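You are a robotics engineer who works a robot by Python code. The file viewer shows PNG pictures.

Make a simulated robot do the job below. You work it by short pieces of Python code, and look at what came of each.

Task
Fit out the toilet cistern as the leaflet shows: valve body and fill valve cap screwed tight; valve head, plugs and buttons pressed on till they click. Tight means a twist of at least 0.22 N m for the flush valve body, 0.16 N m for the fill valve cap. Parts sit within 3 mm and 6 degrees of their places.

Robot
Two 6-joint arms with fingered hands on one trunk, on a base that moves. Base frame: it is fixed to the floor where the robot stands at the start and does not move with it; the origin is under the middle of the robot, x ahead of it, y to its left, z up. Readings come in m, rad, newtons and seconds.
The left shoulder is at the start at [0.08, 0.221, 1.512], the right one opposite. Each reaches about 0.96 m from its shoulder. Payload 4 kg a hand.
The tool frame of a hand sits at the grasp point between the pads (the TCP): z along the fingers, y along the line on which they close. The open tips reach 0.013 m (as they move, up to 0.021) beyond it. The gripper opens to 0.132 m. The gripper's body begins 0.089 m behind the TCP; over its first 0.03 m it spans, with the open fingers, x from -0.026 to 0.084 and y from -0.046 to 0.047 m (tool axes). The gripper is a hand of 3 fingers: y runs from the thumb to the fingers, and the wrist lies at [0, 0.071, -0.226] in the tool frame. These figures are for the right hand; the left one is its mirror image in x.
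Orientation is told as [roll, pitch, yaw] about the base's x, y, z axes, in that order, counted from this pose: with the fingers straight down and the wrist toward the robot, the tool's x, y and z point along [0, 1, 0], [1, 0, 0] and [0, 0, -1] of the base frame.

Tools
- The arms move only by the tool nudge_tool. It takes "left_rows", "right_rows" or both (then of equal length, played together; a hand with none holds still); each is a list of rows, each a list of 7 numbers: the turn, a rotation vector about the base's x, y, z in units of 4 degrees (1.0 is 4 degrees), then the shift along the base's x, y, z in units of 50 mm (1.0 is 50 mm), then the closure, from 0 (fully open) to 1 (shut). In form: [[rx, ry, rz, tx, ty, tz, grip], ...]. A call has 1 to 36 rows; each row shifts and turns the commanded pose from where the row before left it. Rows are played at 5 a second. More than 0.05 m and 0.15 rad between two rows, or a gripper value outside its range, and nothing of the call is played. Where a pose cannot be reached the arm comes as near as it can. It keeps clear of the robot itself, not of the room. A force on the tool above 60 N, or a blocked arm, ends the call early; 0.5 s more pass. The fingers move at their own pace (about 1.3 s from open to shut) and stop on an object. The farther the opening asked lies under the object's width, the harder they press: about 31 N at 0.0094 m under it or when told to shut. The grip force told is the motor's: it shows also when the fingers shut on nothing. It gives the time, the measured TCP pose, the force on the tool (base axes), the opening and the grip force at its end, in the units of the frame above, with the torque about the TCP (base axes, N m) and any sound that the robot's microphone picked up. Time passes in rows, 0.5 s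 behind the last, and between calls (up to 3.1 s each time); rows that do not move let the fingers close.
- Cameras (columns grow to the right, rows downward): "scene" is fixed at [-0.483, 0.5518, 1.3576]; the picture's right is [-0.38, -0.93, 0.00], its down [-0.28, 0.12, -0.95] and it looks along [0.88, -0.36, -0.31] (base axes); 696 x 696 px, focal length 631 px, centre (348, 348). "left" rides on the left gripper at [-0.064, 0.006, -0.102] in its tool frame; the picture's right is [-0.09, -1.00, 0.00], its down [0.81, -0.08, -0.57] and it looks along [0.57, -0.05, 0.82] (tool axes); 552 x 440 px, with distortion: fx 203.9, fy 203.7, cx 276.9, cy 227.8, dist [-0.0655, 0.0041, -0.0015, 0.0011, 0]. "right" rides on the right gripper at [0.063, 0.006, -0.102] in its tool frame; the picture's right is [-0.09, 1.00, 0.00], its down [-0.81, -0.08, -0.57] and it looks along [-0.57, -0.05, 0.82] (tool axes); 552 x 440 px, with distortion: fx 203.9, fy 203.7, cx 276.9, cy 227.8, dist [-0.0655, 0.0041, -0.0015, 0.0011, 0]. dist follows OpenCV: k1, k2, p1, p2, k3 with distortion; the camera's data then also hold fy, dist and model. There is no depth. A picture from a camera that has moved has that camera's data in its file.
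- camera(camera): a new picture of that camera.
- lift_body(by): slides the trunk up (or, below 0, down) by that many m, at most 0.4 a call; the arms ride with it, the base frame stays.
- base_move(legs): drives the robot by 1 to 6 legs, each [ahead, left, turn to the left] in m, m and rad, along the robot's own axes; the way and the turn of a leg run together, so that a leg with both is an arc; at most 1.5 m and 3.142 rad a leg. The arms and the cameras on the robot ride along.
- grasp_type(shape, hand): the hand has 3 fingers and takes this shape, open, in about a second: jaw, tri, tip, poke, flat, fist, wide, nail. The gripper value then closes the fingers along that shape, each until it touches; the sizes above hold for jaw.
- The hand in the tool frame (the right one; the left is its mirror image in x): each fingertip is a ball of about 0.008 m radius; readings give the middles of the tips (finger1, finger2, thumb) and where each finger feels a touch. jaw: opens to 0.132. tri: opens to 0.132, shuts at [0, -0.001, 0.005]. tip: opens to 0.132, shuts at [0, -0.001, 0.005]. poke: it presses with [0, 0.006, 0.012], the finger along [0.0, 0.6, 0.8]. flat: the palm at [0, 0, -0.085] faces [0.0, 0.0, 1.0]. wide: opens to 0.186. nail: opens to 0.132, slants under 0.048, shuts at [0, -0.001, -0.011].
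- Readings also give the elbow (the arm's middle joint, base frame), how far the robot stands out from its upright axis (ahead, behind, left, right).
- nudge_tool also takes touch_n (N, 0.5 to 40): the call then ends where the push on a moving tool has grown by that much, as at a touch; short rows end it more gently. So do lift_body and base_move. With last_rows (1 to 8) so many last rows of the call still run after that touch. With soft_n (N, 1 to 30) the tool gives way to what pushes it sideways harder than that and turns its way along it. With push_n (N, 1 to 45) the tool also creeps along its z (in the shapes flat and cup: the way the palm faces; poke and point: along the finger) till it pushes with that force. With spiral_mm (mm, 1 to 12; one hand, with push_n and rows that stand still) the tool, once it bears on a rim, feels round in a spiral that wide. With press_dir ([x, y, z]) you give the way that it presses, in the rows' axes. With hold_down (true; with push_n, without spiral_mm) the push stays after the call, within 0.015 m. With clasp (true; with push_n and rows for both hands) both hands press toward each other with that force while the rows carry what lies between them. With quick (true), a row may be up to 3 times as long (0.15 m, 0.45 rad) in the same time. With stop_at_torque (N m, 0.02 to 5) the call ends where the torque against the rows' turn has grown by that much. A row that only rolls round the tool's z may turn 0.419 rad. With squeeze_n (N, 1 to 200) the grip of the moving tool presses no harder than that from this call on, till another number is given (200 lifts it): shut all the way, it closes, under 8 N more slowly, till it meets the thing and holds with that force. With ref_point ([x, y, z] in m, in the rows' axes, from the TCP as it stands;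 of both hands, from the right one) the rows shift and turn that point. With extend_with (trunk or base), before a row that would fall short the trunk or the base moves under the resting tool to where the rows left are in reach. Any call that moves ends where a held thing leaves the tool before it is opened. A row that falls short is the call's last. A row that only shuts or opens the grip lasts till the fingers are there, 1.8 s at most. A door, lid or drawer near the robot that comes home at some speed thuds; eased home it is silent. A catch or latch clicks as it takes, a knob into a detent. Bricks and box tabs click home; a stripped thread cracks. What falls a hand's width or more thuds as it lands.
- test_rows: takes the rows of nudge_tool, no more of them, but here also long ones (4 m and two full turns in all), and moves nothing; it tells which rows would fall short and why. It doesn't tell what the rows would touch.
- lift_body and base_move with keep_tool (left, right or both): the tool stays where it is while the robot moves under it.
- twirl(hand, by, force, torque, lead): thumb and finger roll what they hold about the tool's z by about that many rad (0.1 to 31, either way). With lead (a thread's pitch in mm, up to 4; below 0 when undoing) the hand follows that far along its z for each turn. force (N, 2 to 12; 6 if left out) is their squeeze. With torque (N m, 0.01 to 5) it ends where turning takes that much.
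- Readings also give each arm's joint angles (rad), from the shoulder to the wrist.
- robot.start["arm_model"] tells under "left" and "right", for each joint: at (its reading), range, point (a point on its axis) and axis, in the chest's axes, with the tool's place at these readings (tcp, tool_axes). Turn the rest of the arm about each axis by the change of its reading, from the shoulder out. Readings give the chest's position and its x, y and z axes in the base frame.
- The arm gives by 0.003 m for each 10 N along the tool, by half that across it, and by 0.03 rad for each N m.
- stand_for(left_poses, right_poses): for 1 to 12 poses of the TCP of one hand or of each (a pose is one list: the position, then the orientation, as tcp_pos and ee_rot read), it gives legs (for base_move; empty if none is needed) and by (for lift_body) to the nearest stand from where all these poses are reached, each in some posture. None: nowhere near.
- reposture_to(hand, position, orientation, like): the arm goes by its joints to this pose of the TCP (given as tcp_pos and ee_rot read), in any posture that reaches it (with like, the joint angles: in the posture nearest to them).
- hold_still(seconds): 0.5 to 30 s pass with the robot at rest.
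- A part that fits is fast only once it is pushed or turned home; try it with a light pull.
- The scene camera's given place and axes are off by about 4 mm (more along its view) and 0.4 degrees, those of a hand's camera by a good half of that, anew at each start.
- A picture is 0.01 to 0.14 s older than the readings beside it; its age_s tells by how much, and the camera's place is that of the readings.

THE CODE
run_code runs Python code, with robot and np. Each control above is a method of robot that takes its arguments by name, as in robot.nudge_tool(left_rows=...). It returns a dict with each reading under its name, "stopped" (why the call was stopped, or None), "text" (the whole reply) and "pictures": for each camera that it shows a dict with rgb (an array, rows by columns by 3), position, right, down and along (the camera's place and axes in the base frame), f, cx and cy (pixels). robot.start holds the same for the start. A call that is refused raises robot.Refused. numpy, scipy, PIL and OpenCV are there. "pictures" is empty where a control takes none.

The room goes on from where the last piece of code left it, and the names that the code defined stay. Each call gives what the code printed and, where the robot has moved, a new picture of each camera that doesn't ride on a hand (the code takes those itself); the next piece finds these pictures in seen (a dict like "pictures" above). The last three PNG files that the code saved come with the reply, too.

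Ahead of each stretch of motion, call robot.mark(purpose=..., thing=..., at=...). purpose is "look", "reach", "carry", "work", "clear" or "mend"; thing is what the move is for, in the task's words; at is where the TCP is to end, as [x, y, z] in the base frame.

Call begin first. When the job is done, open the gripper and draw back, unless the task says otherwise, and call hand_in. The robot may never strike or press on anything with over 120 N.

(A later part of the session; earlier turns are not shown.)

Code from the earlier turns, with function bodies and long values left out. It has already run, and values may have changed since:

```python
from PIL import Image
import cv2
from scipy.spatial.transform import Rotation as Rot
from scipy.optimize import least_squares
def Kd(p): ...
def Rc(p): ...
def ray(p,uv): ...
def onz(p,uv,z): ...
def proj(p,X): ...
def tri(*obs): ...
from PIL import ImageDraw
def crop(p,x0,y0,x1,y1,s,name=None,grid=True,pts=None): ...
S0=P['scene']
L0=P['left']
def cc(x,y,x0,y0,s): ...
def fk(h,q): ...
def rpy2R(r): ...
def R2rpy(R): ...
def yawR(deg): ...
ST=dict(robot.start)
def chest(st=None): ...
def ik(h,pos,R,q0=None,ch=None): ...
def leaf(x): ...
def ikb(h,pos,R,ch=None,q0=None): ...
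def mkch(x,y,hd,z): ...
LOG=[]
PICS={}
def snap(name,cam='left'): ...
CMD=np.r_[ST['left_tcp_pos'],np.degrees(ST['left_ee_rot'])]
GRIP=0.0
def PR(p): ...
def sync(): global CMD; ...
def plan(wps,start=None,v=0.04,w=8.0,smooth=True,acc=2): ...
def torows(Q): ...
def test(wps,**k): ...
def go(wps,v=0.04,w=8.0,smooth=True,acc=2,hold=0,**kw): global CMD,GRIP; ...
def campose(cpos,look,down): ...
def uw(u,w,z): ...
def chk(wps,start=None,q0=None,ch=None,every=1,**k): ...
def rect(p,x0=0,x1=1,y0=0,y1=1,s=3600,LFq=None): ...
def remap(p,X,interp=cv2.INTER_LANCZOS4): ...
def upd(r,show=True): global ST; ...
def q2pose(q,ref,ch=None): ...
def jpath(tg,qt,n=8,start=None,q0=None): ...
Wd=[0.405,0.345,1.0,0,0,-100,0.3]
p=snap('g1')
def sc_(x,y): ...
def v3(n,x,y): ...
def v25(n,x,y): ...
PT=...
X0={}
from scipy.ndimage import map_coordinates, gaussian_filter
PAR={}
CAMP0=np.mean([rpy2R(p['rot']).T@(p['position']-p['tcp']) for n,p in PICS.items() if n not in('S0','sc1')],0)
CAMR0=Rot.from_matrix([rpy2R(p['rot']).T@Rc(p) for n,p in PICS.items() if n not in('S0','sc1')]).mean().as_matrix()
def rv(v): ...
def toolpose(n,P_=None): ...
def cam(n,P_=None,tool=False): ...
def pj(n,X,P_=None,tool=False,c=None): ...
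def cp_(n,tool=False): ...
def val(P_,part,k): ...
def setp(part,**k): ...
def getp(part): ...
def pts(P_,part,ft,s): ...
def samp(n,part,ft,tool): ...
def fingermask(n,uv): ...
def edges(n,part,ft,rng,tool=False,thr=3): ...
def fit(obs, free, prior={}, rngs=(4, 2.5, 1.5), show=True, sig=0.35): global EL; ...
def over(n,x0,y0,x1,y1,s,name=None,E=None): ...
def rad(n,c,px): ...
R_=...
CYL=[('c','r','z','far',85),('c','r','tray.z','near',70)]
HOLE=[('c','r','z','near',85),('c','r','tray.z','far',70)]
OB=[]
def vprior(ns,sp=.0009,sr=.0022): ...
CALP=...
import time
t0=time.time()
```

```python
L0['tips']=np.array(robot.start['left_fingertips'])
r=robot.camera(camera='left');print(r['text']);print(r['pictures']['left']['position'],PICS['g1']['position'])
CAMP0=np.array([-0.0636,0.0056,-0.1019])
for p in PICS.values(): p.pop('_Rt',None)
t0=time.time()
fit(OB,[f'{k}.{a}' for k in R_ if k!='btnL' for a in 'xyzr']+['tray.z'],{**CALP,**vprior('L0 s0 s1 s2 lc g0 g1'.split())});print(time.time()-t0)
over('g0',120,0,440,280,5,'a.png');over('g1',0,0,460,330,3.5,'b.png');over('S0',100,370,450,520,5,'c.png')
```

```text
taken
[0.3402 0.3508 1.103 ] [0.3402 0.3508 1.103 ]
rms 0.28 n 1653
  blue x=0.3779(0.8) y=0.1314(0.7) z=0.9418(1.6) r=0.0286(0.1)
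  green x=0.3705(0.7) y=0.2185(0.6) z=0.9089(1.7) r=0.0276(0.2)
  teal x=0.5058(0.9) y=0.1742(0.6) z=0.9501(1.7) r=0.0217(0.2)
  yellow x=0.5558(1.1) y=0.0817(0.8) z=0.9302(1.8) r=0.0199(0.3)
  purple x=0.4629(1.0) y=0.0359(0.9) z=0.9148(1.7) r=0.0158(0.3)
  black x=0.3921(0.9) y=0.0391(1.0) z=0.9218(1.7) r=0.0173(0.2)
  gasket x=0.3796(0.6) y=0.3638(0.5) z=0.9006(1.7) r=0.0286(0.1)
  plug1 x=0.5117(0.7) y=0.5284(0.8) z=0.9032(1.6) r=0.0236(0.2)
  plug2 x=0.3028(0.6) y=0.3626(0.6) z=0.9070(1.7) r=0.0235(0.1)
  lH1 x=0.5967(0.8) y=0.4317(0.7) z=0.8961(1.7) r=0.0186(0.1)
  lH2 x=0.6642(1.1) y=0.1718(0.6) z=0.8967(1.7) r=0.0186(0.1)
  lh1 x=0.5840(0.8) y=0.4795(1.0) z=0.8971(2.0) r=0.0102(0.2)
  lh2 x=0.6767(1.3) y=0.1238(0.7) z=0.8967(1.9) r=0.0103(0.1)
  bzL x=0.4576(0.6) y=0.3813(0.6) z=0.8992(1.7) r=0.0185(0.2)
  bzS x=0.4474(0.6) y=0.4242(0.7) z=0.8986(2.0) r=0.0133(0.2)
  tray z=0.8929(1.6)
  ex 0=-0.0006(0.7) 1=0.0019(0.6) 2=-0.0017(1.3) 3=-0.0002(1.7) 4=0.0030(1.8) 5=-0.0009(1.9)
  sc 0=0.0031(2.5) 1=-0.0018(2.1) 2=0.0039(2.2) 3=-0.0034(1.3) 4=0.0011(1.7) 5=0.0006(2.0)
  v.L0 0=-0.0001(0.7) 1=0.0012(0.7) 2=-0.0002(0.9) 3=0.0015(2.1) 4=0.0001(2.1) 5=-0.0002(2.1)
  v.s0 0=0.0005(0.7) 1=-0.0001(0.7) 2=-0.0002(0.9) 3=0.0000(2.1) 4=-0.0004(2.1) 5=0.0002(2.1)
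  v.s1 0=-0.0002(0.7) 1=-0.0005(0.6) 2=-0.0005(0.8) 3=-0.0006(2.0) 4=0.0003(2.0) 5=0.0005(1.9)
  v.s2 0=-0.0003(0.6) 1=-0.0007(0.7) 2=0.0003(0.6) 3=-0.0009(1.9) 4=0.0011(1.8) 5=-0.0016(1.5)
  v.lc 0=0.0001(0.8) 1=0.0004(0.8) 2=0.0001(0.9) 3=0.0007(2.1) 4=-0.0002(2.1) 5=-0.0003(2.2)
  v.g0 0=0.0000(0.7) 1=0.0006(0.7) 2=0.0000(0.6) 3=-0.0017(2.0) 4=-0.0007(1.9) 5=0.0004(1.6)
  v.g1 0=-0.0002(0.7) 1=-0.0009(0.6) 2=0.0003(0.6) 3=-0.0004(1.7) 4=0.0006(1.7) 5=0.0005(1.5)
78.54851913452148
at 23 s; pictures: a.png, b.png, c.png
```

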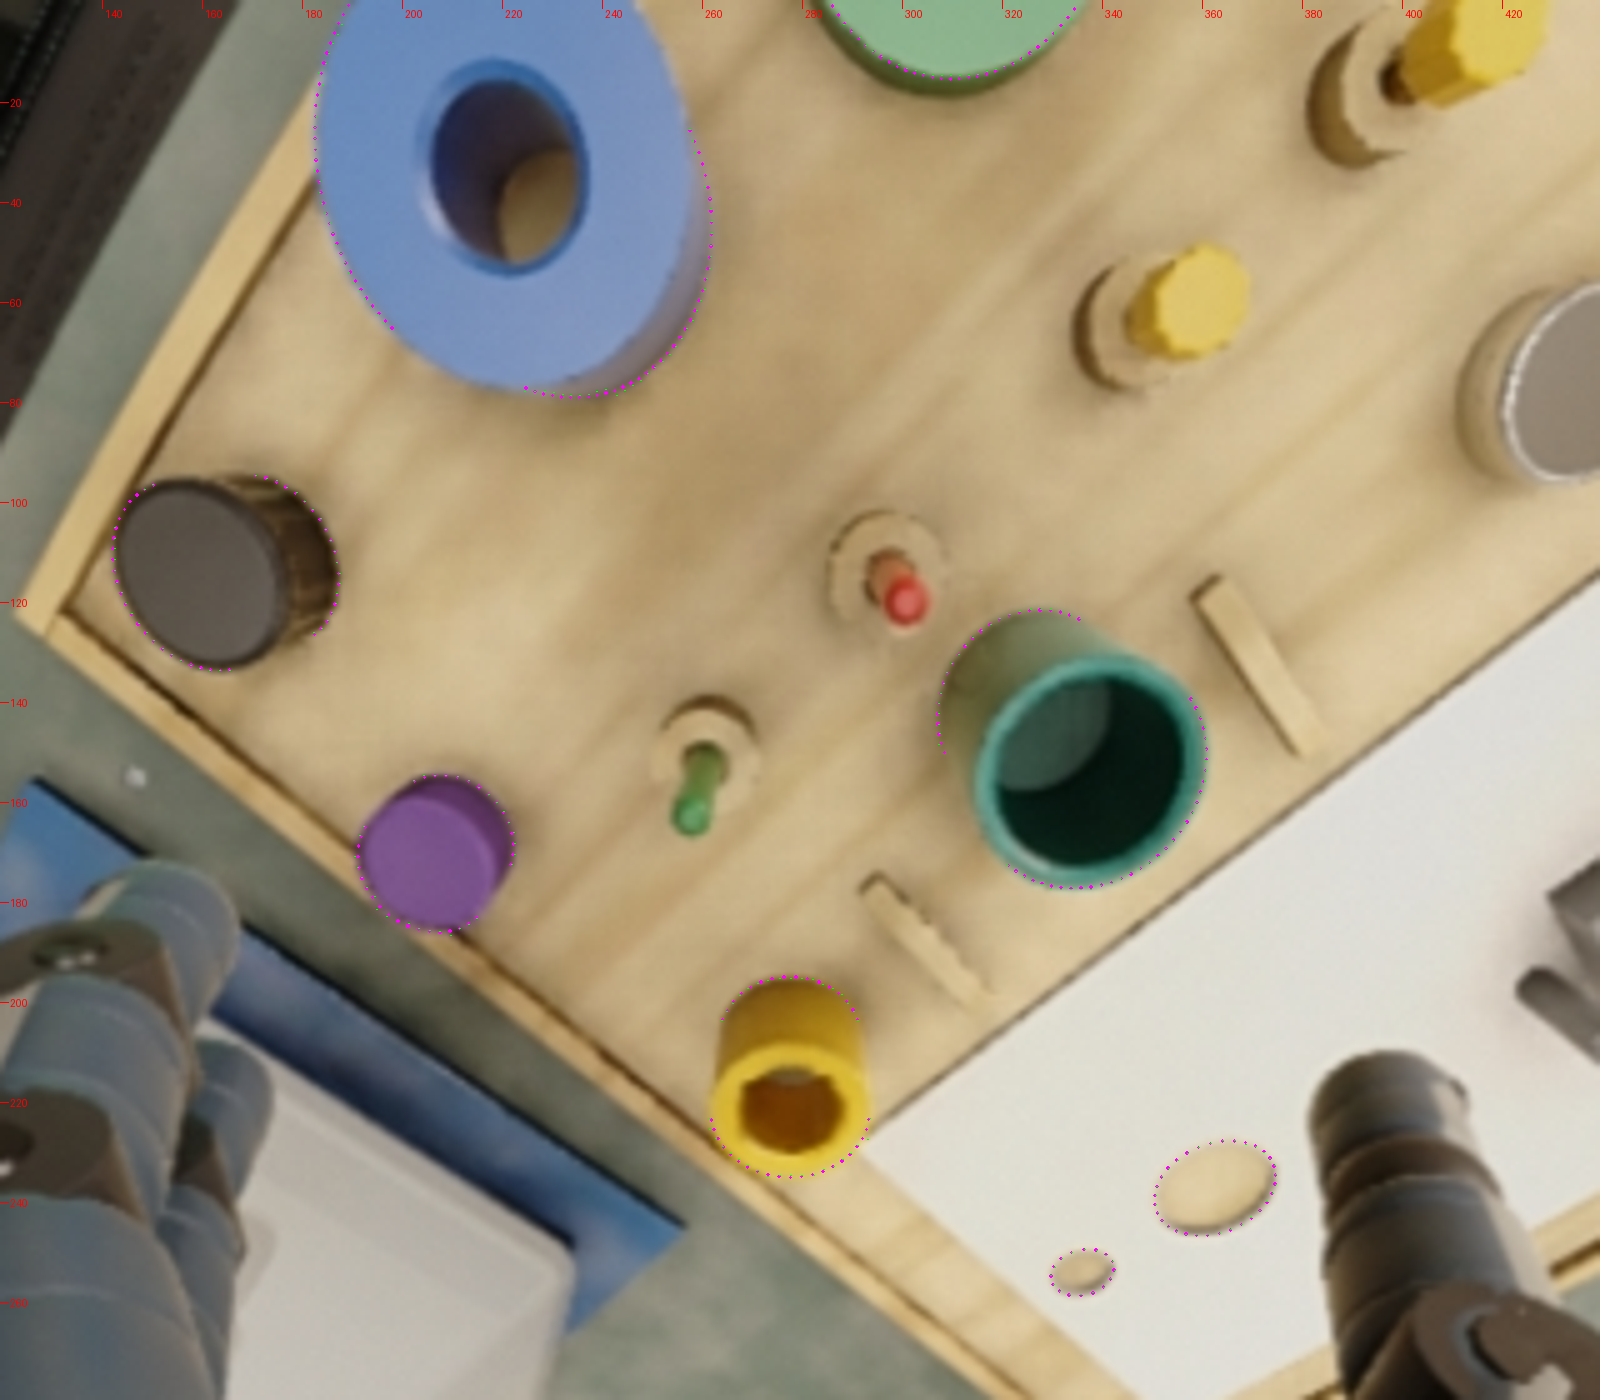

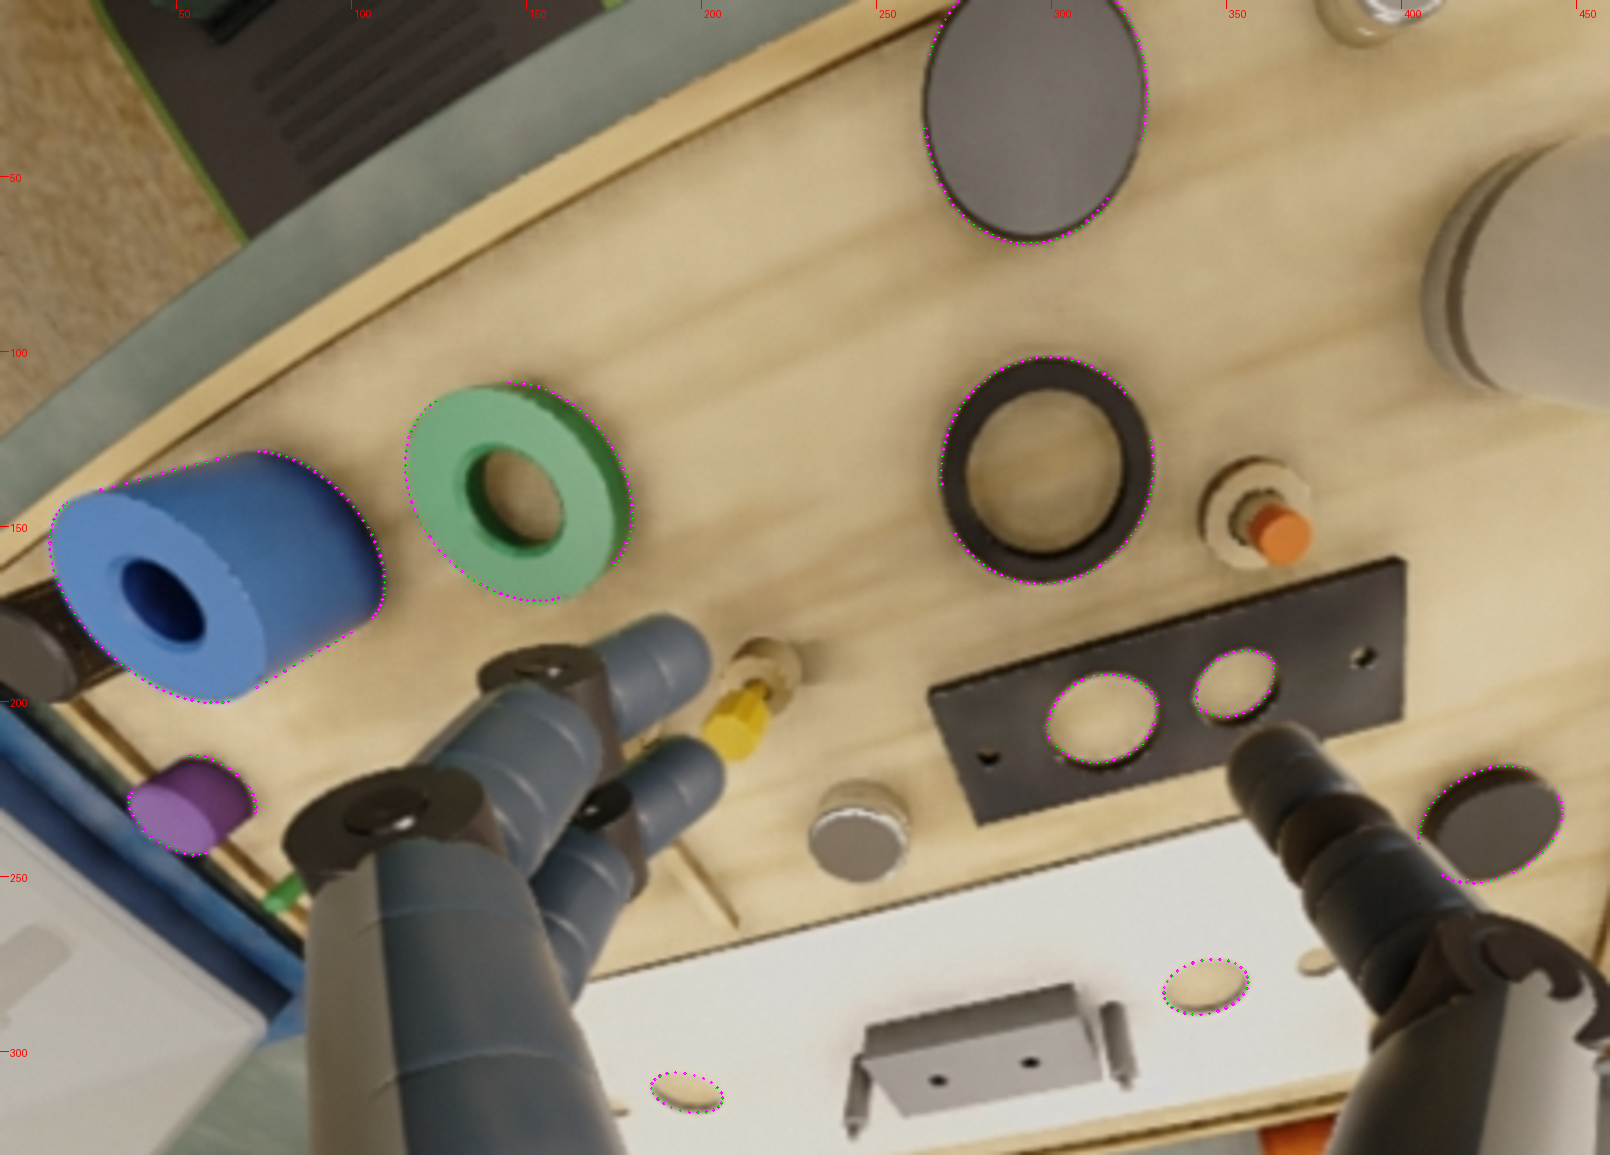

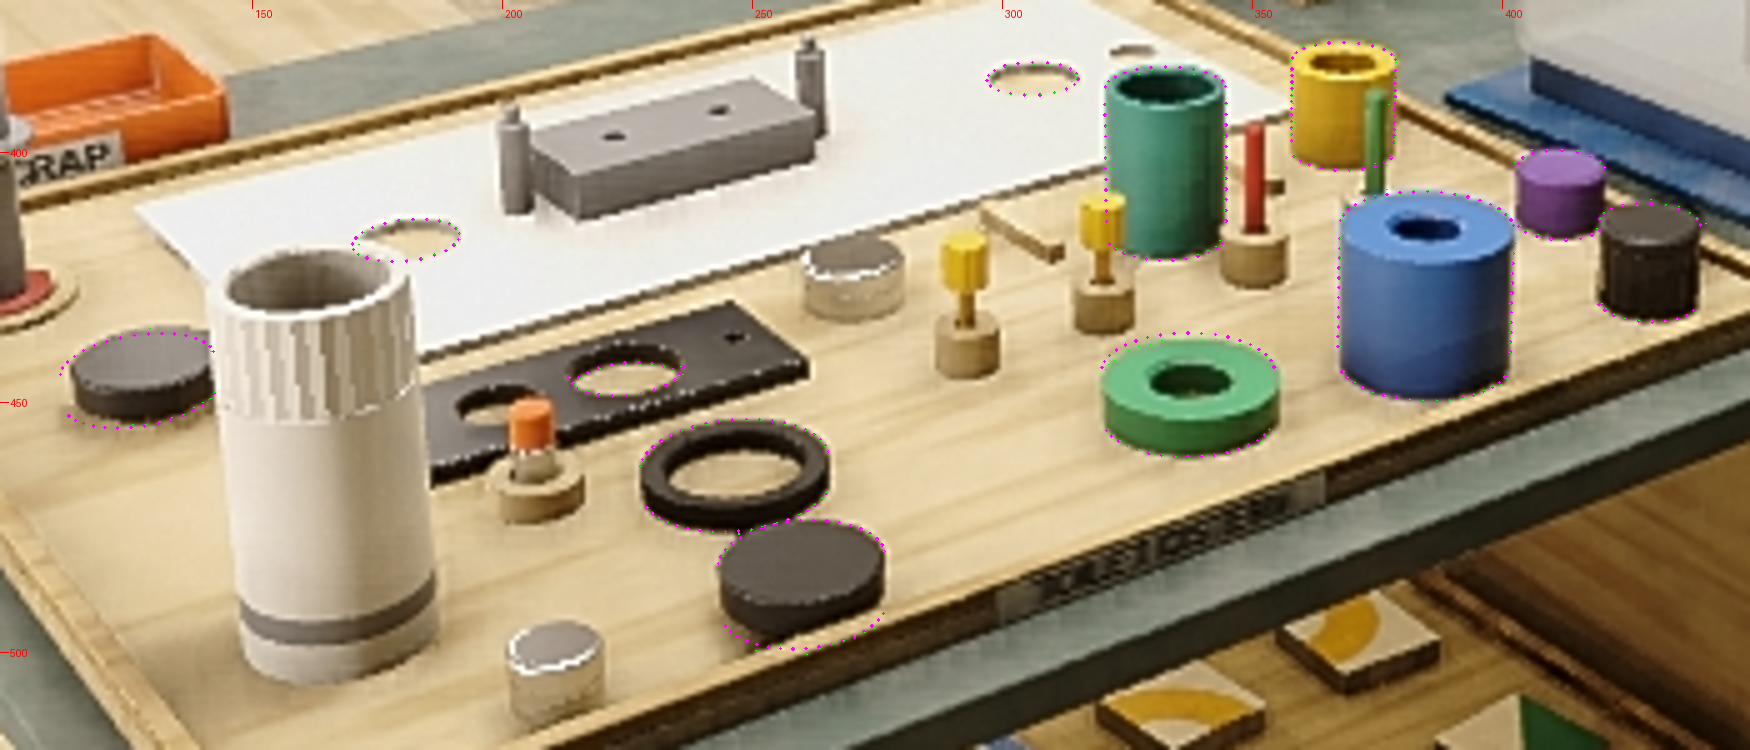

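```python
import os; print(os.cpu_count())
def tipover(n,x0,y0,x1,y1,s):
    im=crop(PICS[n],x0,y0,x1,y1,s);d=ImageDraw.Draw(im);o,R=cam(n,None,True)
    for t in PICS[n]['tips']:
        v=t-o;D=np.linalg.norm(v);v=v/D;a=np.cross(v,[1,0,0]);a/=np.linalg.norm(a);b=np.cross(v,a)
        th=np.linspace(0,6.283,50)[:,None]
        for u,w in pj(n,t+.008*(np.cos(th)*a+np.sin(th)*b),tool=True):
            X=(u-x0+.5)*s;Y=(w-y0+.5)*s;d.ellipse([X-1.2,Y-1.2,X+1.2,Y+1.2],fill=(255,0,255))
    return im
# faster Jacobian: only recompute the groups a parameter touches
def fit(obs,free,prior={},rngs=(4,2.5,1.5),show=True,sig=.35,iters=6):
    free=list(dict.fromkeys(list(free)+list(prior)))
    for k in free: PAR.setdefault(k,0.)
    class Tr(dict):
        def __getitem__(s,k): s.used.add(k);return dict.__getitem__(s,k)
        def get(s,k,d=None): s.used.add(k);return dict.get(s,k,d)
    def res1(e,P_): return ((pj(e['n'],pts(P_,e['part'],e['ft'],e['s']),P_,e['tool'])-e['e'])*e['nr']).sum(1)
    ix={k:i for i,k in enumerate(free)}
    for rng in rngs:
        E=[edges(o[0],o[1],ft,rng,len(o)>3 and o[3]) for o in obs for ft in o[2]];E=[e for e in E if len(e['s'])>2]
        r0=[];J=[]
        for e in E:
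            T_=Tr(PAR);T_.used=set();r=res1(e,T_);j=np.zeros((len(r),len(free)))
            for k in T_.used&set(free):
                old=PAR[k];PAR[k]=old+1e-5;j[:,ix[k]]=(res1(e,PAR)-r)/1e-5;PAR[k]=old
            r0.append(r);J.append(j)
        r0=np.concatenate(r0);J=np.vstack(J);dx=np.zeros(len(free));Wp=np.zeros(len(free))+1/.05**2;rp=np.zeros(len(free))
        for k,(m,s_) in prior.items(): Wp[ix[k]]=1/s_**2;rp[ix[k]]=PAR[k]-m
        for it in range(iters*2):
            r=r0+J@dx;c=sig*max(1,rng/1.5)*(1+4*.5**it);w=.25/sig**2/(1+(r/c)**2)
            H=J.T@(J*w[:,None])+np.diag(Wp);dx=dx-np.linalg.solve(H,J.T@(w*r)+Wp*(rp+dx))
        for k in free: PAR[k]+=float(dx[ix[k]])
    global EL;EL=E
    res=[res1(e,PAR) for e in E];sd=np.sqrt(np.diag(np.linalg.inv(H)))
    if show:
        print('rms',np.sqrt(np.mean(np.minimum(np.concatenate(res)**2,1))).round(2),'n',sum(map(len,res)))
        for pt in dict.fromkeys(k.rsplit('.',1)[0] for k in free):
            if show==1 and pt.startswith('v.') and len(free)>40: continue
            print(' ',pt,' '.join(f"{k.rsplit('.',1)[1]}={PAR[k]:.4f}({sd[i]*1e3:.1f})" for i,k in enumerate(free) if k.rsplit('.',1)[0]==pt))
    return E,res
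OB=[o for o in OB if not o[1].startswith('plug') and o[:2]!=('g0','green') and o[0]!='lc']
for k,vs in dict(plug1='S0 g1 s0',plug2='S0 g1').items():
    setp(k,z=.904,z2=.897)
    for n in vs.split(): OB.append((n,k,[('c','r','z','far',85),('c','r','z2','near',70)]))
setp('green',z=.906,r=.0285)
t0=time.time()
FREE0=[f'{k}.{a}' for k in R_ if k!='btnL' for a in 'xyzr']+['tray.z','plug1.z2','plug2.z2']
E,res=fit(OB,FREE0,{**CALP,**vprior('s0 s1 s2 g0 g1'.split())},rngs=(3,2,1.5,1.5));print(time.time()-t0)
for e,r in zip(E,res):
    if np.abs(np.median(r))>.3 or np.std(r)>.45: print(e['n'],e['part'],e['ft'],len(r),np.median(r).round(2),np.std(r).round(2))
a=tipover('g1',140,160,420,260,5);b=tipover('g0',120,160,430,260,4.5);im=Image.new('RGB',(1400,950));im.paste(a,(0,0));im.paste(b,(0,500));im.save('a.png')
```

```text
2
rms 0.25 n 1598
  blue x=0.3779(0.8) y=0.1317(0.8) z=0.9389(1.7) r=0.0287(0.1)
  green x=0.3713(0.7) y=0.2177(0.7) z=0.9022(1.8) r=0.0290(0.2)
  teal x=0.5063(0.9) y=0.1749(0.7) z=0.9475(1.8) r=0.0218(0.2)
  yellow x=0.5565(1.2) y=0.0818(0.9) z=0.9271(1.8) r=0.0200(0.2)
  purple x=0.4631(1.1) y=0.0360(1.0) z=0.9117(1.8) r=0.0157(0.2)
  black x=0.3916(1.0) y=0.0390(1.1) z=0.9185(1.9) r=0.0174(0.2)
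  gasket x=0.3799(0.6) y=0.3653(0.6) z=0.8973(1.8) r=0.0288(0.1)
  plug1 x=0.5100(0.8) y=0.5277(0.9) z=0.9034(1.8) r=0.0236(0.2) z2=0.8936(1.8)
  plug2 x=0.3028(0.7) y=0.3642(0.6) z=0.9036(1.8) r=0.0238(0.1) z2=0.8951(1.8)
  lH1 x=0.5981(0.9) y=0.4332(0.8) z=0.8931(1.8) r=0.0187(0.1)
  lH2 x=0.6655(1.3) y=0.1723(0.8) z=0.8934(1.9) r=0.0187(0.1)
  lh1 x=0.5855(0.9) y=0.4813(1.1) z=0.8940(2.1) r=0.0103(0.2)
  lh2 x=0.6780(1.5) y=0.1240(0.9) z=0.8934(2.1) r=0.0103(0.1)
  bzL x=0.4584(0.7) y=0.3829(0.6) z=0.8961(1.8) r=0.0187(0.2)
  bzS x=0.4481(0.7) y=0.4258(0.7) z=0.8960(2.1) r=0.0135(0.2)
  tray z=0.8895(1.8)
  ex 0=-0.0006(0.8) 1=0.0010(0.7) 2=-0.0000(1.3) 3=-0.0003(1.7) 4=0.0015(1.9) 5=0.0003(2.2)
  sc 0=-0.0019(2.8) 1=-0.0005(2.2) 2=0.0034(2.3) 3=-0.0012(1.3) 4=0.0006(1.7) 5=0.0008(2.2)
3.901553153991699
S0 blue ('c', 'r', 'z', 'far', 85) 18 -0.2 0.48
g0 blue ('c', 'r', 'tray.z', 'near', 70) 39 0.11 0.56
S0 teal ('c', 'r', 'z', 'far', 85) 13 -0.14 0.49
g0 purple ('c', 'r', 'z', 'far', 85) 18 0.13 0.55
S0 plug1 ('c', 'r', 'z2', 'near', 70) 13 0.12 0.6
at 23 s; pictures: a.png
```

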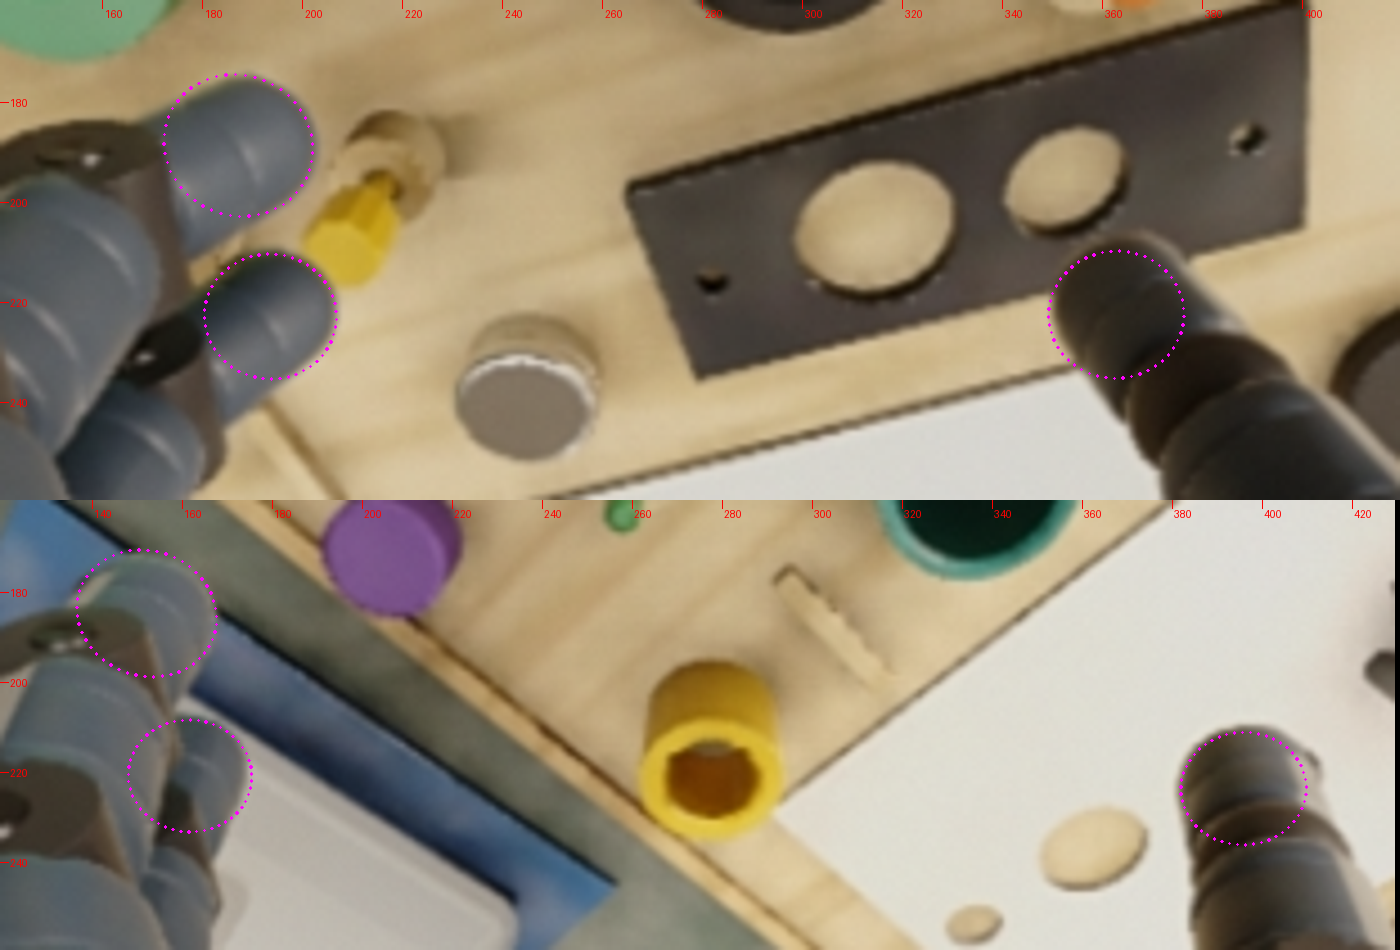

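```python
def G(opening): return float(np.clip(1-(opening+.002)/.1335,0,1))
def snap(name,cam='left'):
    r=robot.camera(camera=cam);p=dict(r['pictures'][cam])
    p['tcp']=np.array(ST['left_tcp_pos']);p['rot']=np.array(ST['left_ee_rot']);p['tips']=np.array(ST['left_fingertips']);p['cmd']=CMD.copy()
    if cam=='left':
        R1=Rc(p)@CAMR0.T;t1=np.array(p['position'])-R1@CAMP0;R2=rpy2R(p['rot'])
        p['_Rt']=Rot.from_matrix([R1,R2]).mean().as_matrix();p['_t']=(t1+p['tcp'])/2
        print('  snap',name,'cam-derived - cmd',((t1-CMD[:3])*1e3).round(1),np.degrees(Rot.from_matrix(R1@PR(CMD).T).as_rotvec()).round(2))
    for k in [k for k in PAR if k.startswith(f'v.{name}.')]: del PAR[k]
    PICS[name]=p;return p
def mark(purpose,thing,at): robot.mark(purpose=purpose,thing=thing,at=[round(float(a),4) for a in at[:3]])
gx,gy=PAR['gasket.x'],PAR['gasket.y']
mark('reach','gasket (black ring)',[gx,gy,.903])
go([[gx,gy,.955,0,0,-68,G(.072)],[gx,gy,.918,0,0,-68,G(.072)]]);snap('g2')
crop(PICS['g2'],100,60,460,340,4,'a.png',pts=pj('g2',pts(PAR,'gasket',('c','r','z'),np.linspace(0,6.28,60))))
```

```text
t 24.7 pos [0.3794 0.3653 0.9205] rpy [ -0.11  -0.06 -67.95] F [0.3, 0.3, -0.7] M [-0.01, 0.02, 0.0] open 0.0722 gf 0.1 | stopped: None | left joints allow a turn about the tool's z of: [1.047, -0.873]
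   err mm [-0.5 -0.   2.5] deg [-0.1   0.08  0.05] q [0.398, 0.11, 0.0, 1.578, -0.667, -1.489, -1.859] chest z 1.5128
  snap g2 cam-derived - cmd [-0.1  0.3  1.5] [-0.23  0.04  0.02]
at 25 s; pictures: scene, a.png
```

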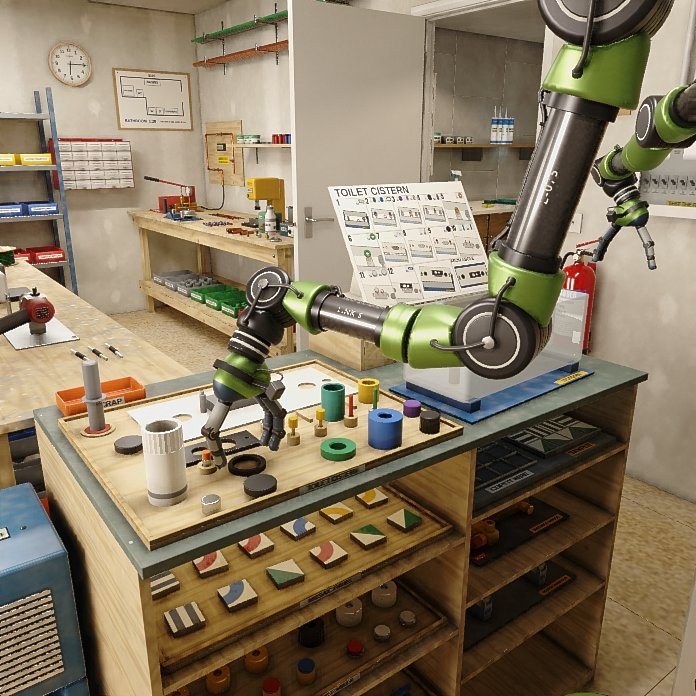

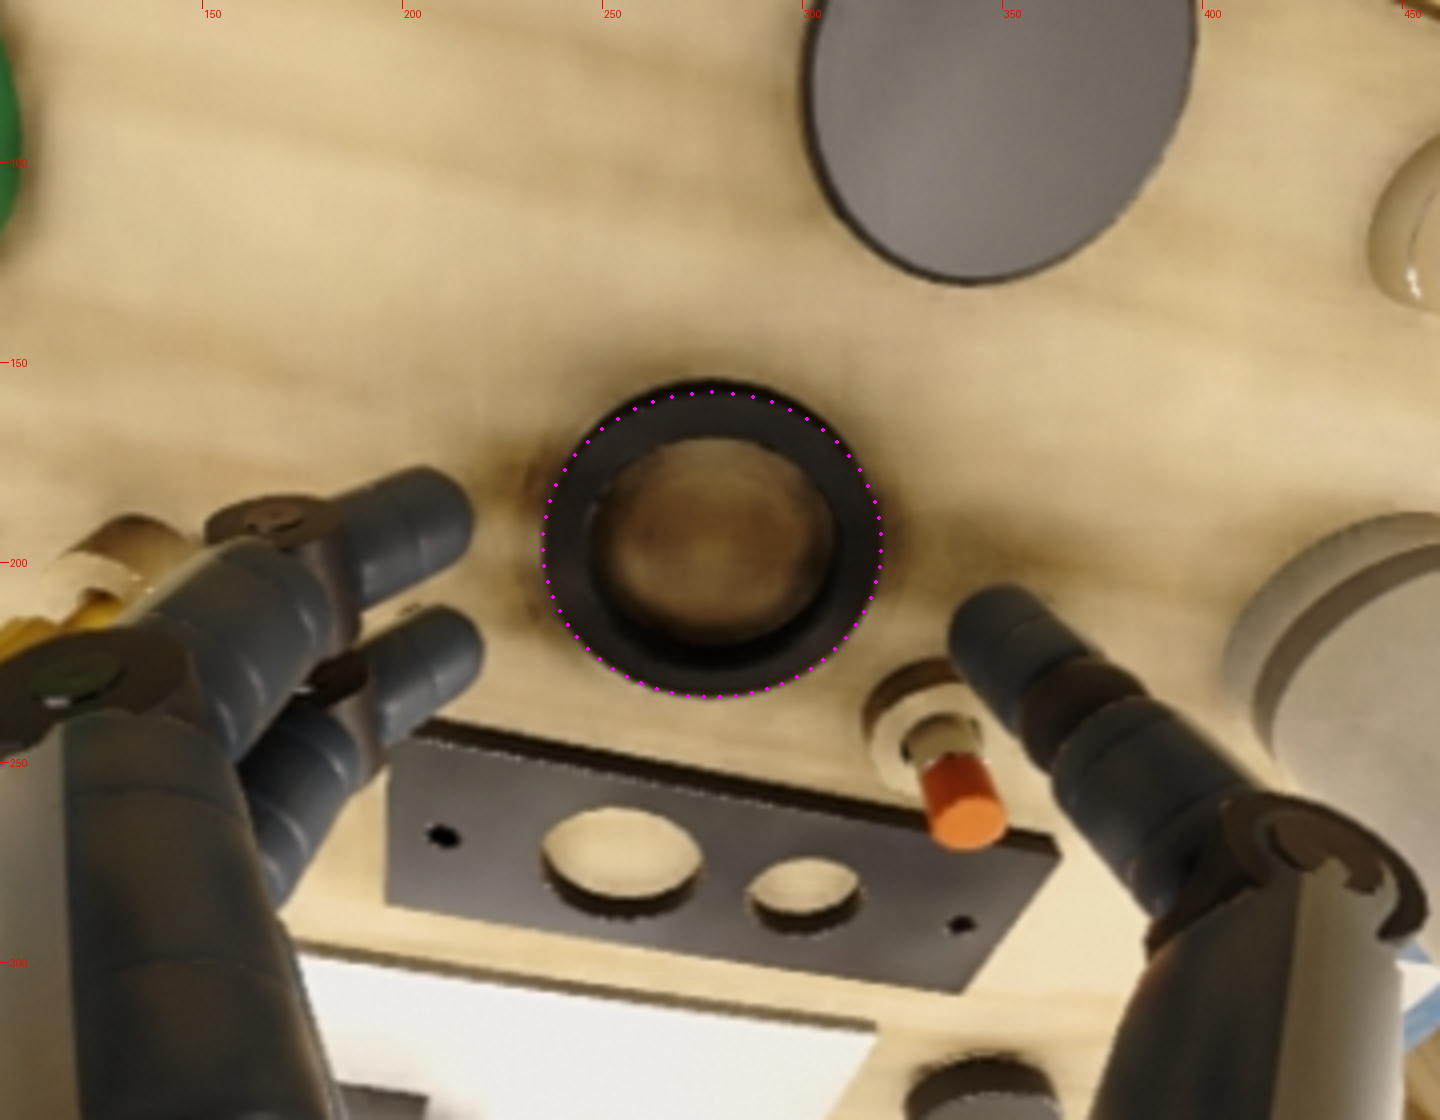

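```python
CMD[:3]+=[-.0005,0,.0017]
go([[gx,gy,.899]],v=.004,acc=0,touch_n=2.5)
print(LOG[-1]['text'])
```

```text
t 26.6 pos [0.3801 0.3647 0.9042] rpy [ -0.11  -0.17 -68.01] F [-1.2, -0.3, 1.3] M [-0.02, -0.04, -0.01] open 0.0723 gf 0.0 | stopped: stopped in row 6 (left hand): the force on the tool changed by as much as was asked; the commanded pose now lies on the row's line, as far along as the tool got | left joints allow a turn about the tool's z of: [1.047, -0.873] stopped in row 6 (left hand): the force on the tool changed by as much as was asked; the commanded pose now lies on the row's line, as far along as the tool got
   touch [None, [0.0126, 0.0466, 0.0138], None]
time: 26.6
left_tcp_pos: [0.3801, 0.3647, 0.9042]
left_ee_rot: [-0.002, -0.003, -1.187]
left_force: [-1.2, -0.3, 1.3]
left_moment: [-0.02, -0.04, -0.01]
left_opening: 0.0723
left_grip_force: 0.0
left_shape: jaw
left_fingertips: [[-0.0118, 0.0436, 0.0049], [0.0118, 0.044, 0.005], [0.0001, -0.045, 0.0041]]
left_touch: [-, [0.0126, 0.0466, 0.0138], -]
left_joint angles: [0.396, 0.11, 0.0, 1.529, -0.668, -1.45, -1.829]
left_elbow: [0.1321, 0.0894, 1.1444]
right_tcp_pos: [0.738, -0.7142, 1.0835]
right_ee_rot: [0.002, 0.002, 0.263]
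right_force: [-0.3, -0.2, 0.4]
right_moment: [-0.02, 0.01, -0.01]
right_opening: 0.1322
right_grip_force: 0.1
right_shape: jaw
right_fingertips: [[0.0124, 0.0739, 0.0048], [-0.012, 0.0738, 0.0045], [-0.0001, -0.0751, 0.004]]
right_joint angles: [0.728, 1.192, 0.0, 0.197, -0.471, -1.911, -0.768]
right_elbow: [0.5079, -0.5489, 1.4081]
left joints allow a turn about the tool's z of: [1.047, -0.873]
trunk travel left (down, up): [-0.765, 0.075]
robot x, y, heading: [0.0525, -0.1934, 0.263]
stands out: [0.667, 0.29, 0.528, 0.738]
chest position: [0.0542, -0.1919, 1.5128]
chest axes: [[0.9657, 0.2597, -0.0028], [-0.2597, 0.9657, 0.0009], [0.003, -0.0001, 1.0]]
stopped in row 6 (left hand): the force on the tool changed by as much as was asked; the commanded pose now lies on the row's line, as far along as the tool got
at 27 s; pictures: scene
```

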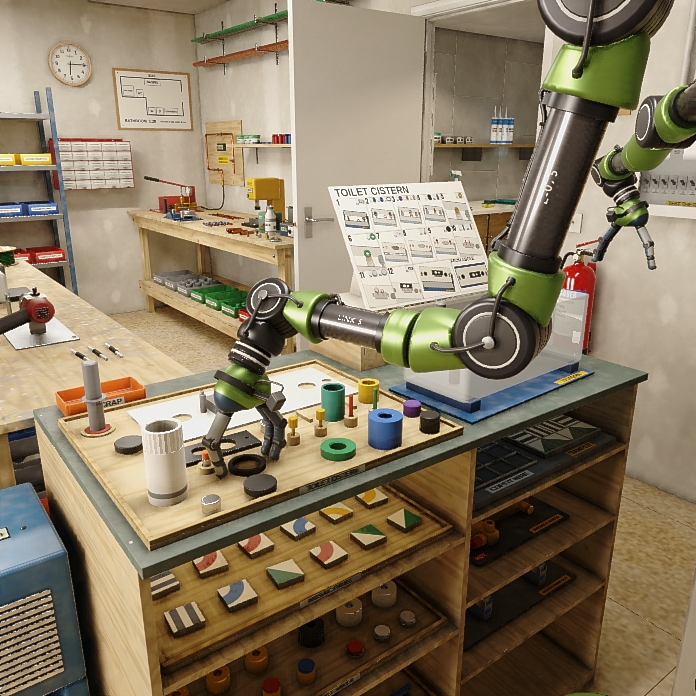

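```python
def go(wps,v=0.04,w=8.0,smooth=True,acc=2,hold=0,gain=.35,quiet=False,**kw):
    global CMD,GRIP
    Q=plan(wps,v=v,w=w,smooth=smooth,acc=acc);rows=torows(Q)+[[0]*6+[float(Q[-1][6])]]*hold
    nch=int(np.ceil(len(rows)/36));sz=int(np.ceil(len(rows)/nch))
    for i in range(0,len(rows),sz):
        r=robot.nudge_tool(left_rows=rows[i:i+sz],**kw);upd(r,show=(i+sz>=len(rows) or bool(r['stopped'])))
        if r['stopped']: break
    CMD=Q[-1][:6].copy();GRIP=float(Q[-1][6]);m=np.array(ST['left_tcp_pos'])
    if any(k in kw for k in ('push_n','soft_n','stop_at_torque')): sync()
    elif r['stopped']:
        if 'as much as was asked' in r['stopped'] or "on the row's line" in r['stopped']:
            D=np.array([np.interp(np.linspace(0,len(Q)-1,2000),np.arange(len(Q)),Q[:,k]) for k in range(7)]).T
            j=np.linalg.norm(D[:,:3]-m,axis=1).argmin();CMD=D[j,:6].copy()
            if 'last_rows' in kw: sync()
        else: sync()
    else:
        e=m-CMD[:3];er=np.degrees(Rot.from_matrix(rpy2R(ST['left_ee_rot'])@PR(CMD).T).as_rotvec())
        print('   err mm',(e*1e3).round(1),'deg',er.round(2),'q',ST['left_joint angles'],'chest z',ST['chest position'][2])
        if np.linalg.norm(ST['left_force'])<3: CMD[:3]+=gain*e
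    return r
def grip(g,**kw):
    global GRIP
    r=upd(robot.nudge_tool(left_rows=[[0,0,0,0,0,0,float(g)]],**kw));GRIP=float(g);print('   tips',ST['left_fingertips']);return r
def up(dz): return list(CMD[:2])+[CMD[2]+dz]
CMD=np.array([gx,gy,.9042,0,0,-68.])
grip(1.0,squeeze_n=10)
snap('g3')
mark('carry','gasket (black ring)',[.585,-.255,.92])
go([up(.04)],v=.02);snap('g4')
im=Image.new('RGB',(1400,1300));im.paste(crop(PICS['g3'],140,140,420,270,5),(0,0));im.paste(crop(PICS['g4'],140,140,420,270,5),(0,650));im.save('a.png')
```

```text
t 28.2 pos [0.3801 0.3643 0.9044] rpy [ -0.11  -0.17 -67.95] F [0.0, 0.1, 2.5] M [-0.12, -0.02, 0.03] open 0.0504 gf 9.5 | stopped: None | left joints allow a turn about the tool's z of: [1.047, -0.873]
   touch [[-0.0105, 0.0298, 0.0073], [0.0112, 0.0297, 0.0074], [0.0008, -0.0252, 0.0056]]
   tips [[-0.0118, 0.0338, 0.0051], [0.0115, 0.0348, 0.0052], [-0.0002, -0.0339, 0.0037]]
  snap g3 cam-derived - cmd [ 0.2 -1.7 -0.9] [-0.28  0.07  0.  ]
t 29.7 pos [0.3809 0.3639 0.9404] rpy [ -0.11  -0.06 -67.95] F [-0.4, -0.6, 0.1] M [-0.04, -0.04, -0.01] open 0.0498 gf 10.3 | stopped: None | left joints allow a turn about the tool's z of: [1.047, -0.698]
   touch [[-0.0087, 0.0281, 0.0057], [0.0114, 0.0291, 0.0056], [0.0014, -0.0251, 0.0054]]
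   err mm [ 1.  -1.4 -3.8] deg [-0.1   0.08  0.05] q [0.394, 0.11, 0.0, 1.642, -0.665, -1.539, -1.895] chest z 1.5128
  snap g4 cam-derived - cmd [ 0.6 -0.1 -1.9] [-0.23  0.13 -0.  ]
at 30 s; pictures: scene, a.png
```

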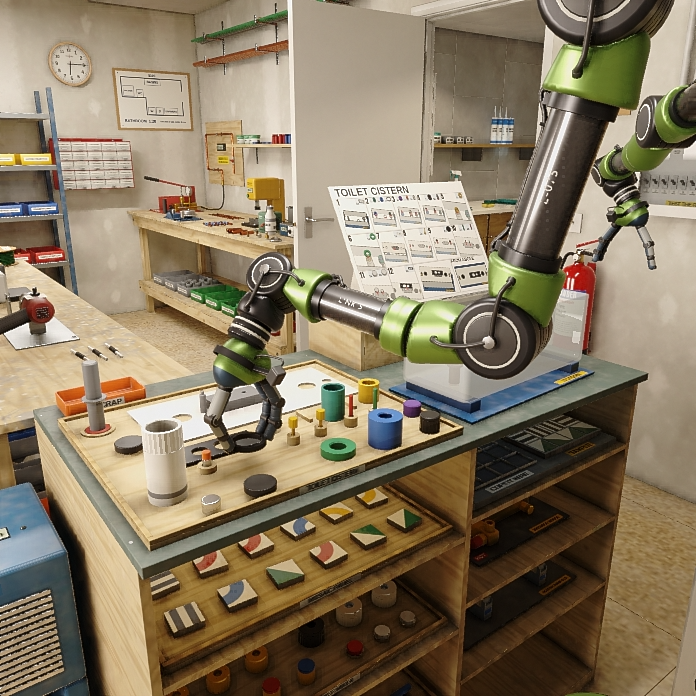

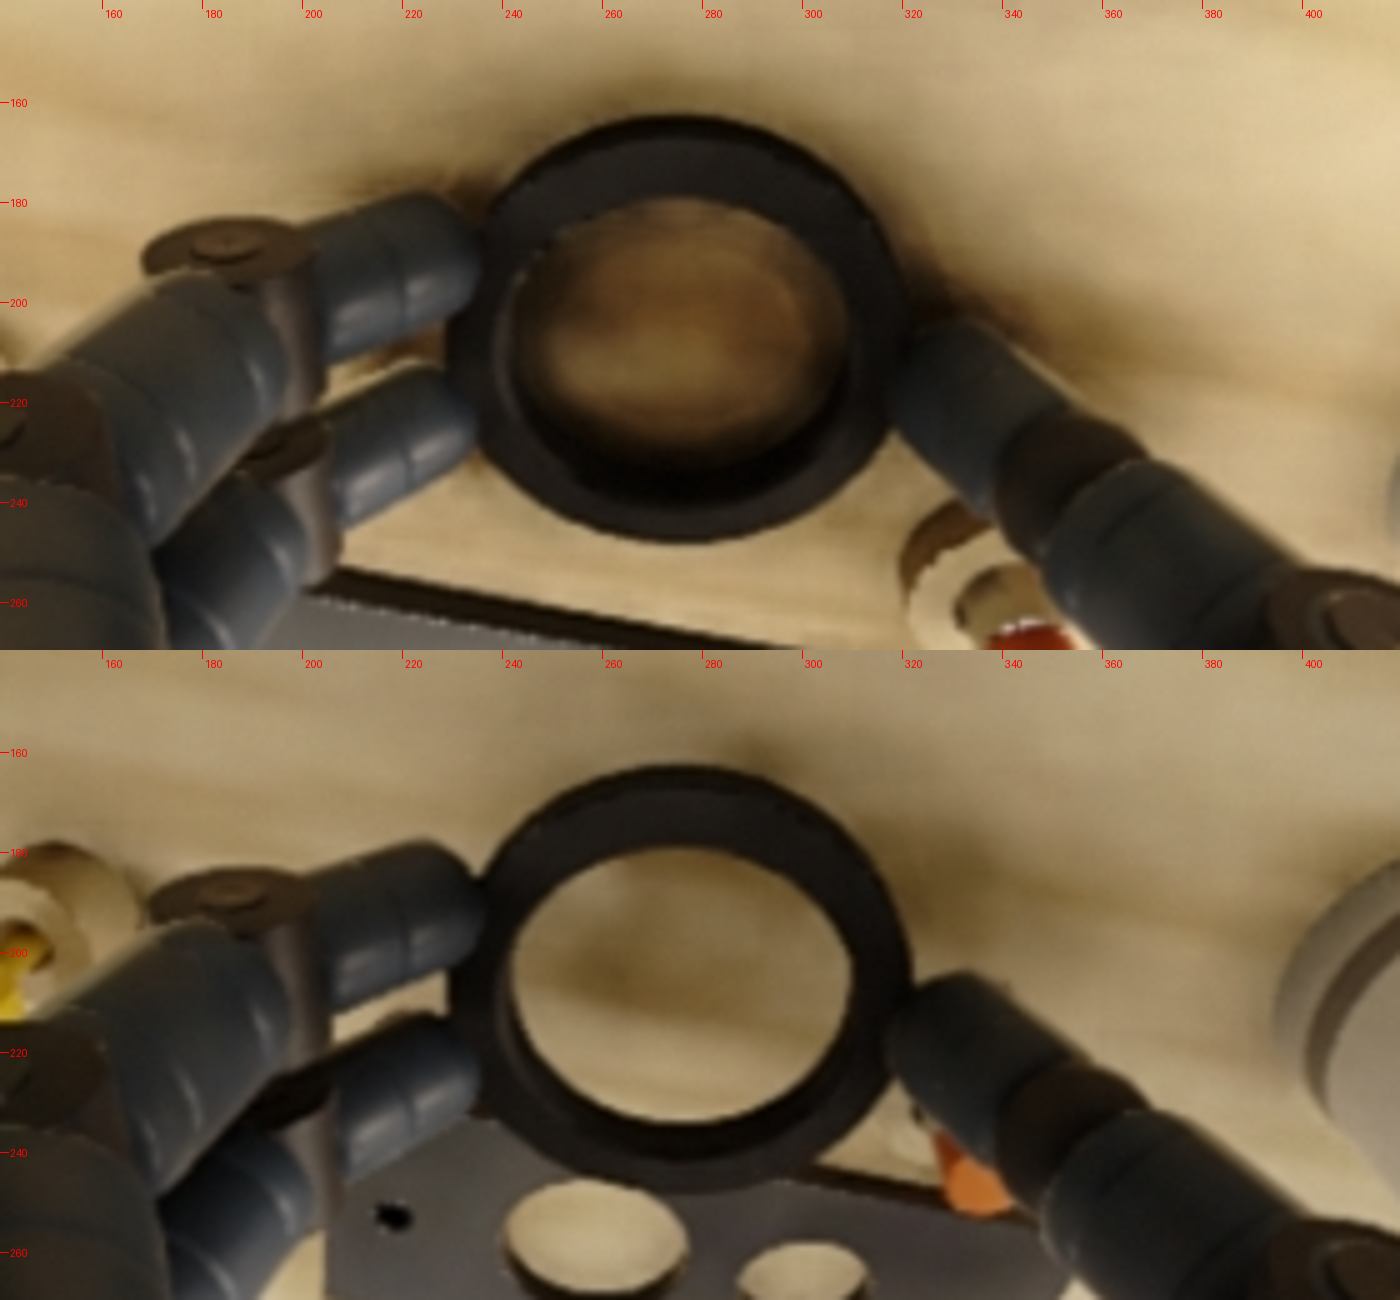

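```python
p=robot.camera(camera='left')['pictures']['left'];print(p['position']-PICS['g4']['position'])
def tr(*o):
    X,e=tri(*[(cp_(n),uv) for n,uv in o]);return X.round(4),e
def st_(x,y): return ('S0',cc(x,y,380,265,7))
print('m1',tr(st_(63,872),v3('g0',770,736)));print('m2',tr(st_(645,1103),v3('g0',382,467)))
print('rimFL',tr(st_(625,425),v3('g0',43,820)));print('rimBL',tr(st_(178,308),v3('g0',632,1067)))
print('rimFR',tr(st_(1462,200),v3('g0',50,1140)))
print('postR top',tr(st_(1210,88),v3('g0',170,1235)))
print('cup',tr(st_(1102,326),v3('g0',252,1082)))
# held part: tool frame (z down the fingers)
setp('hg',x=0,y=.002,z=.0055,z2=.0135,r=.029,ri=.022,tx=0,ty=0,zp=.01)
HG=[('c','r','z','far',60),('c','r','z2','near',60),('c','ri','z','near',70),('c','ri','z2','far',70)]
PAR['hg.h']=.008
HG=[('c','r','z','far',60),('c','r','z+h','near',60),('c','ri','z','near',70),('c','ri','z+h','far',70)]
fit([('g4','hg',HG,True)],['hg.'+k for k in 'x y z ri h'.split()],{'hg.r':(.0288,.0001),'hg.tx':(0,.02),'hg.ty':(0,.02)},rngs=(3,2,1.5))
over('g4',200,140,360,270,7,'a.png')
```

```text
[0. 0. 0.]
m1 (array([0.6022, 0.0156, 0.8848]), [0.0003, 0.0003])
m2 (array([ 0.3955, -0.0502,  0.8861]), [0.001, 0.001])
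rimFL (array([ 0.4264, -0.053 ,  1.0605]), [0.0007, 0.0007])
rimBL (array([ 0.5819, -0.0066,  1.0583]), [0.0003, 0.0003])
rimFR (array([ 0.5431, -0.4266,  1.0593]), [0.0021, 0.0021])
postR top (array([ 0.6186, -0.3904,  1.084 ]), [0.0009, 0.0009])
cup (array([ 0.5947, -0.3368,  1.0147]), [0.0033, 0.0033])
rms 0.18 n 166
  hg x=0.0004(0.3) y=0.0015(0.1) z=0.0057(0.5) ri=0.0217(0.2) h=0.0076(0.4) r=0.0288(0.1) tx=0.0128(6.5) ty=0.0051(8.5)
at 30 s; pictures: a.png
```

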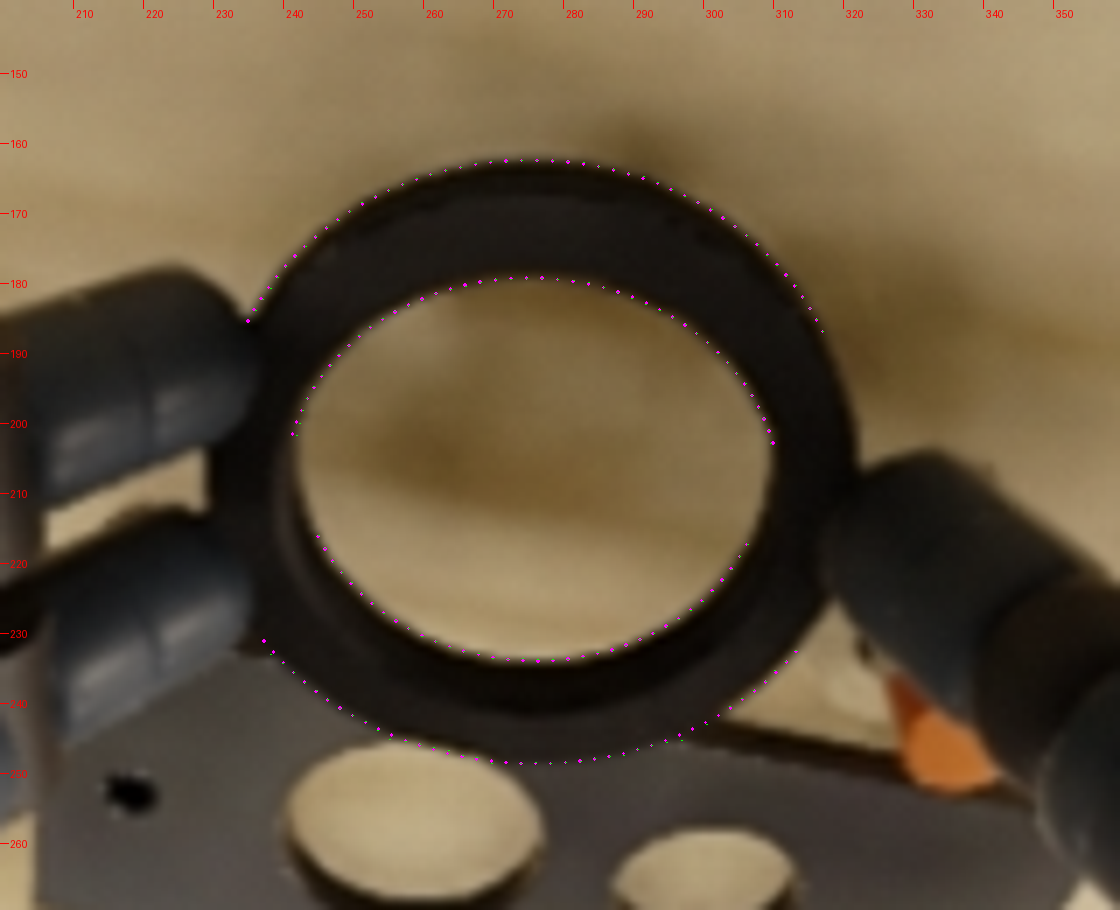

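```python
snap('sg4','scene')
t,R=toolpose('g4')
L=[[0,y,z] for y in (-.08,.08) for z in np.linspace(.013,-.138,30)]+[[0,y,-.138] for y in np.linspace(-.08,.08,33)]
crop(PICS['sg4'],170,240,350,480,6,'a.png',pts=pj('sg4',t+np.array(L)@R.T))
```

```text
at 30 s; pictures: a.png
```

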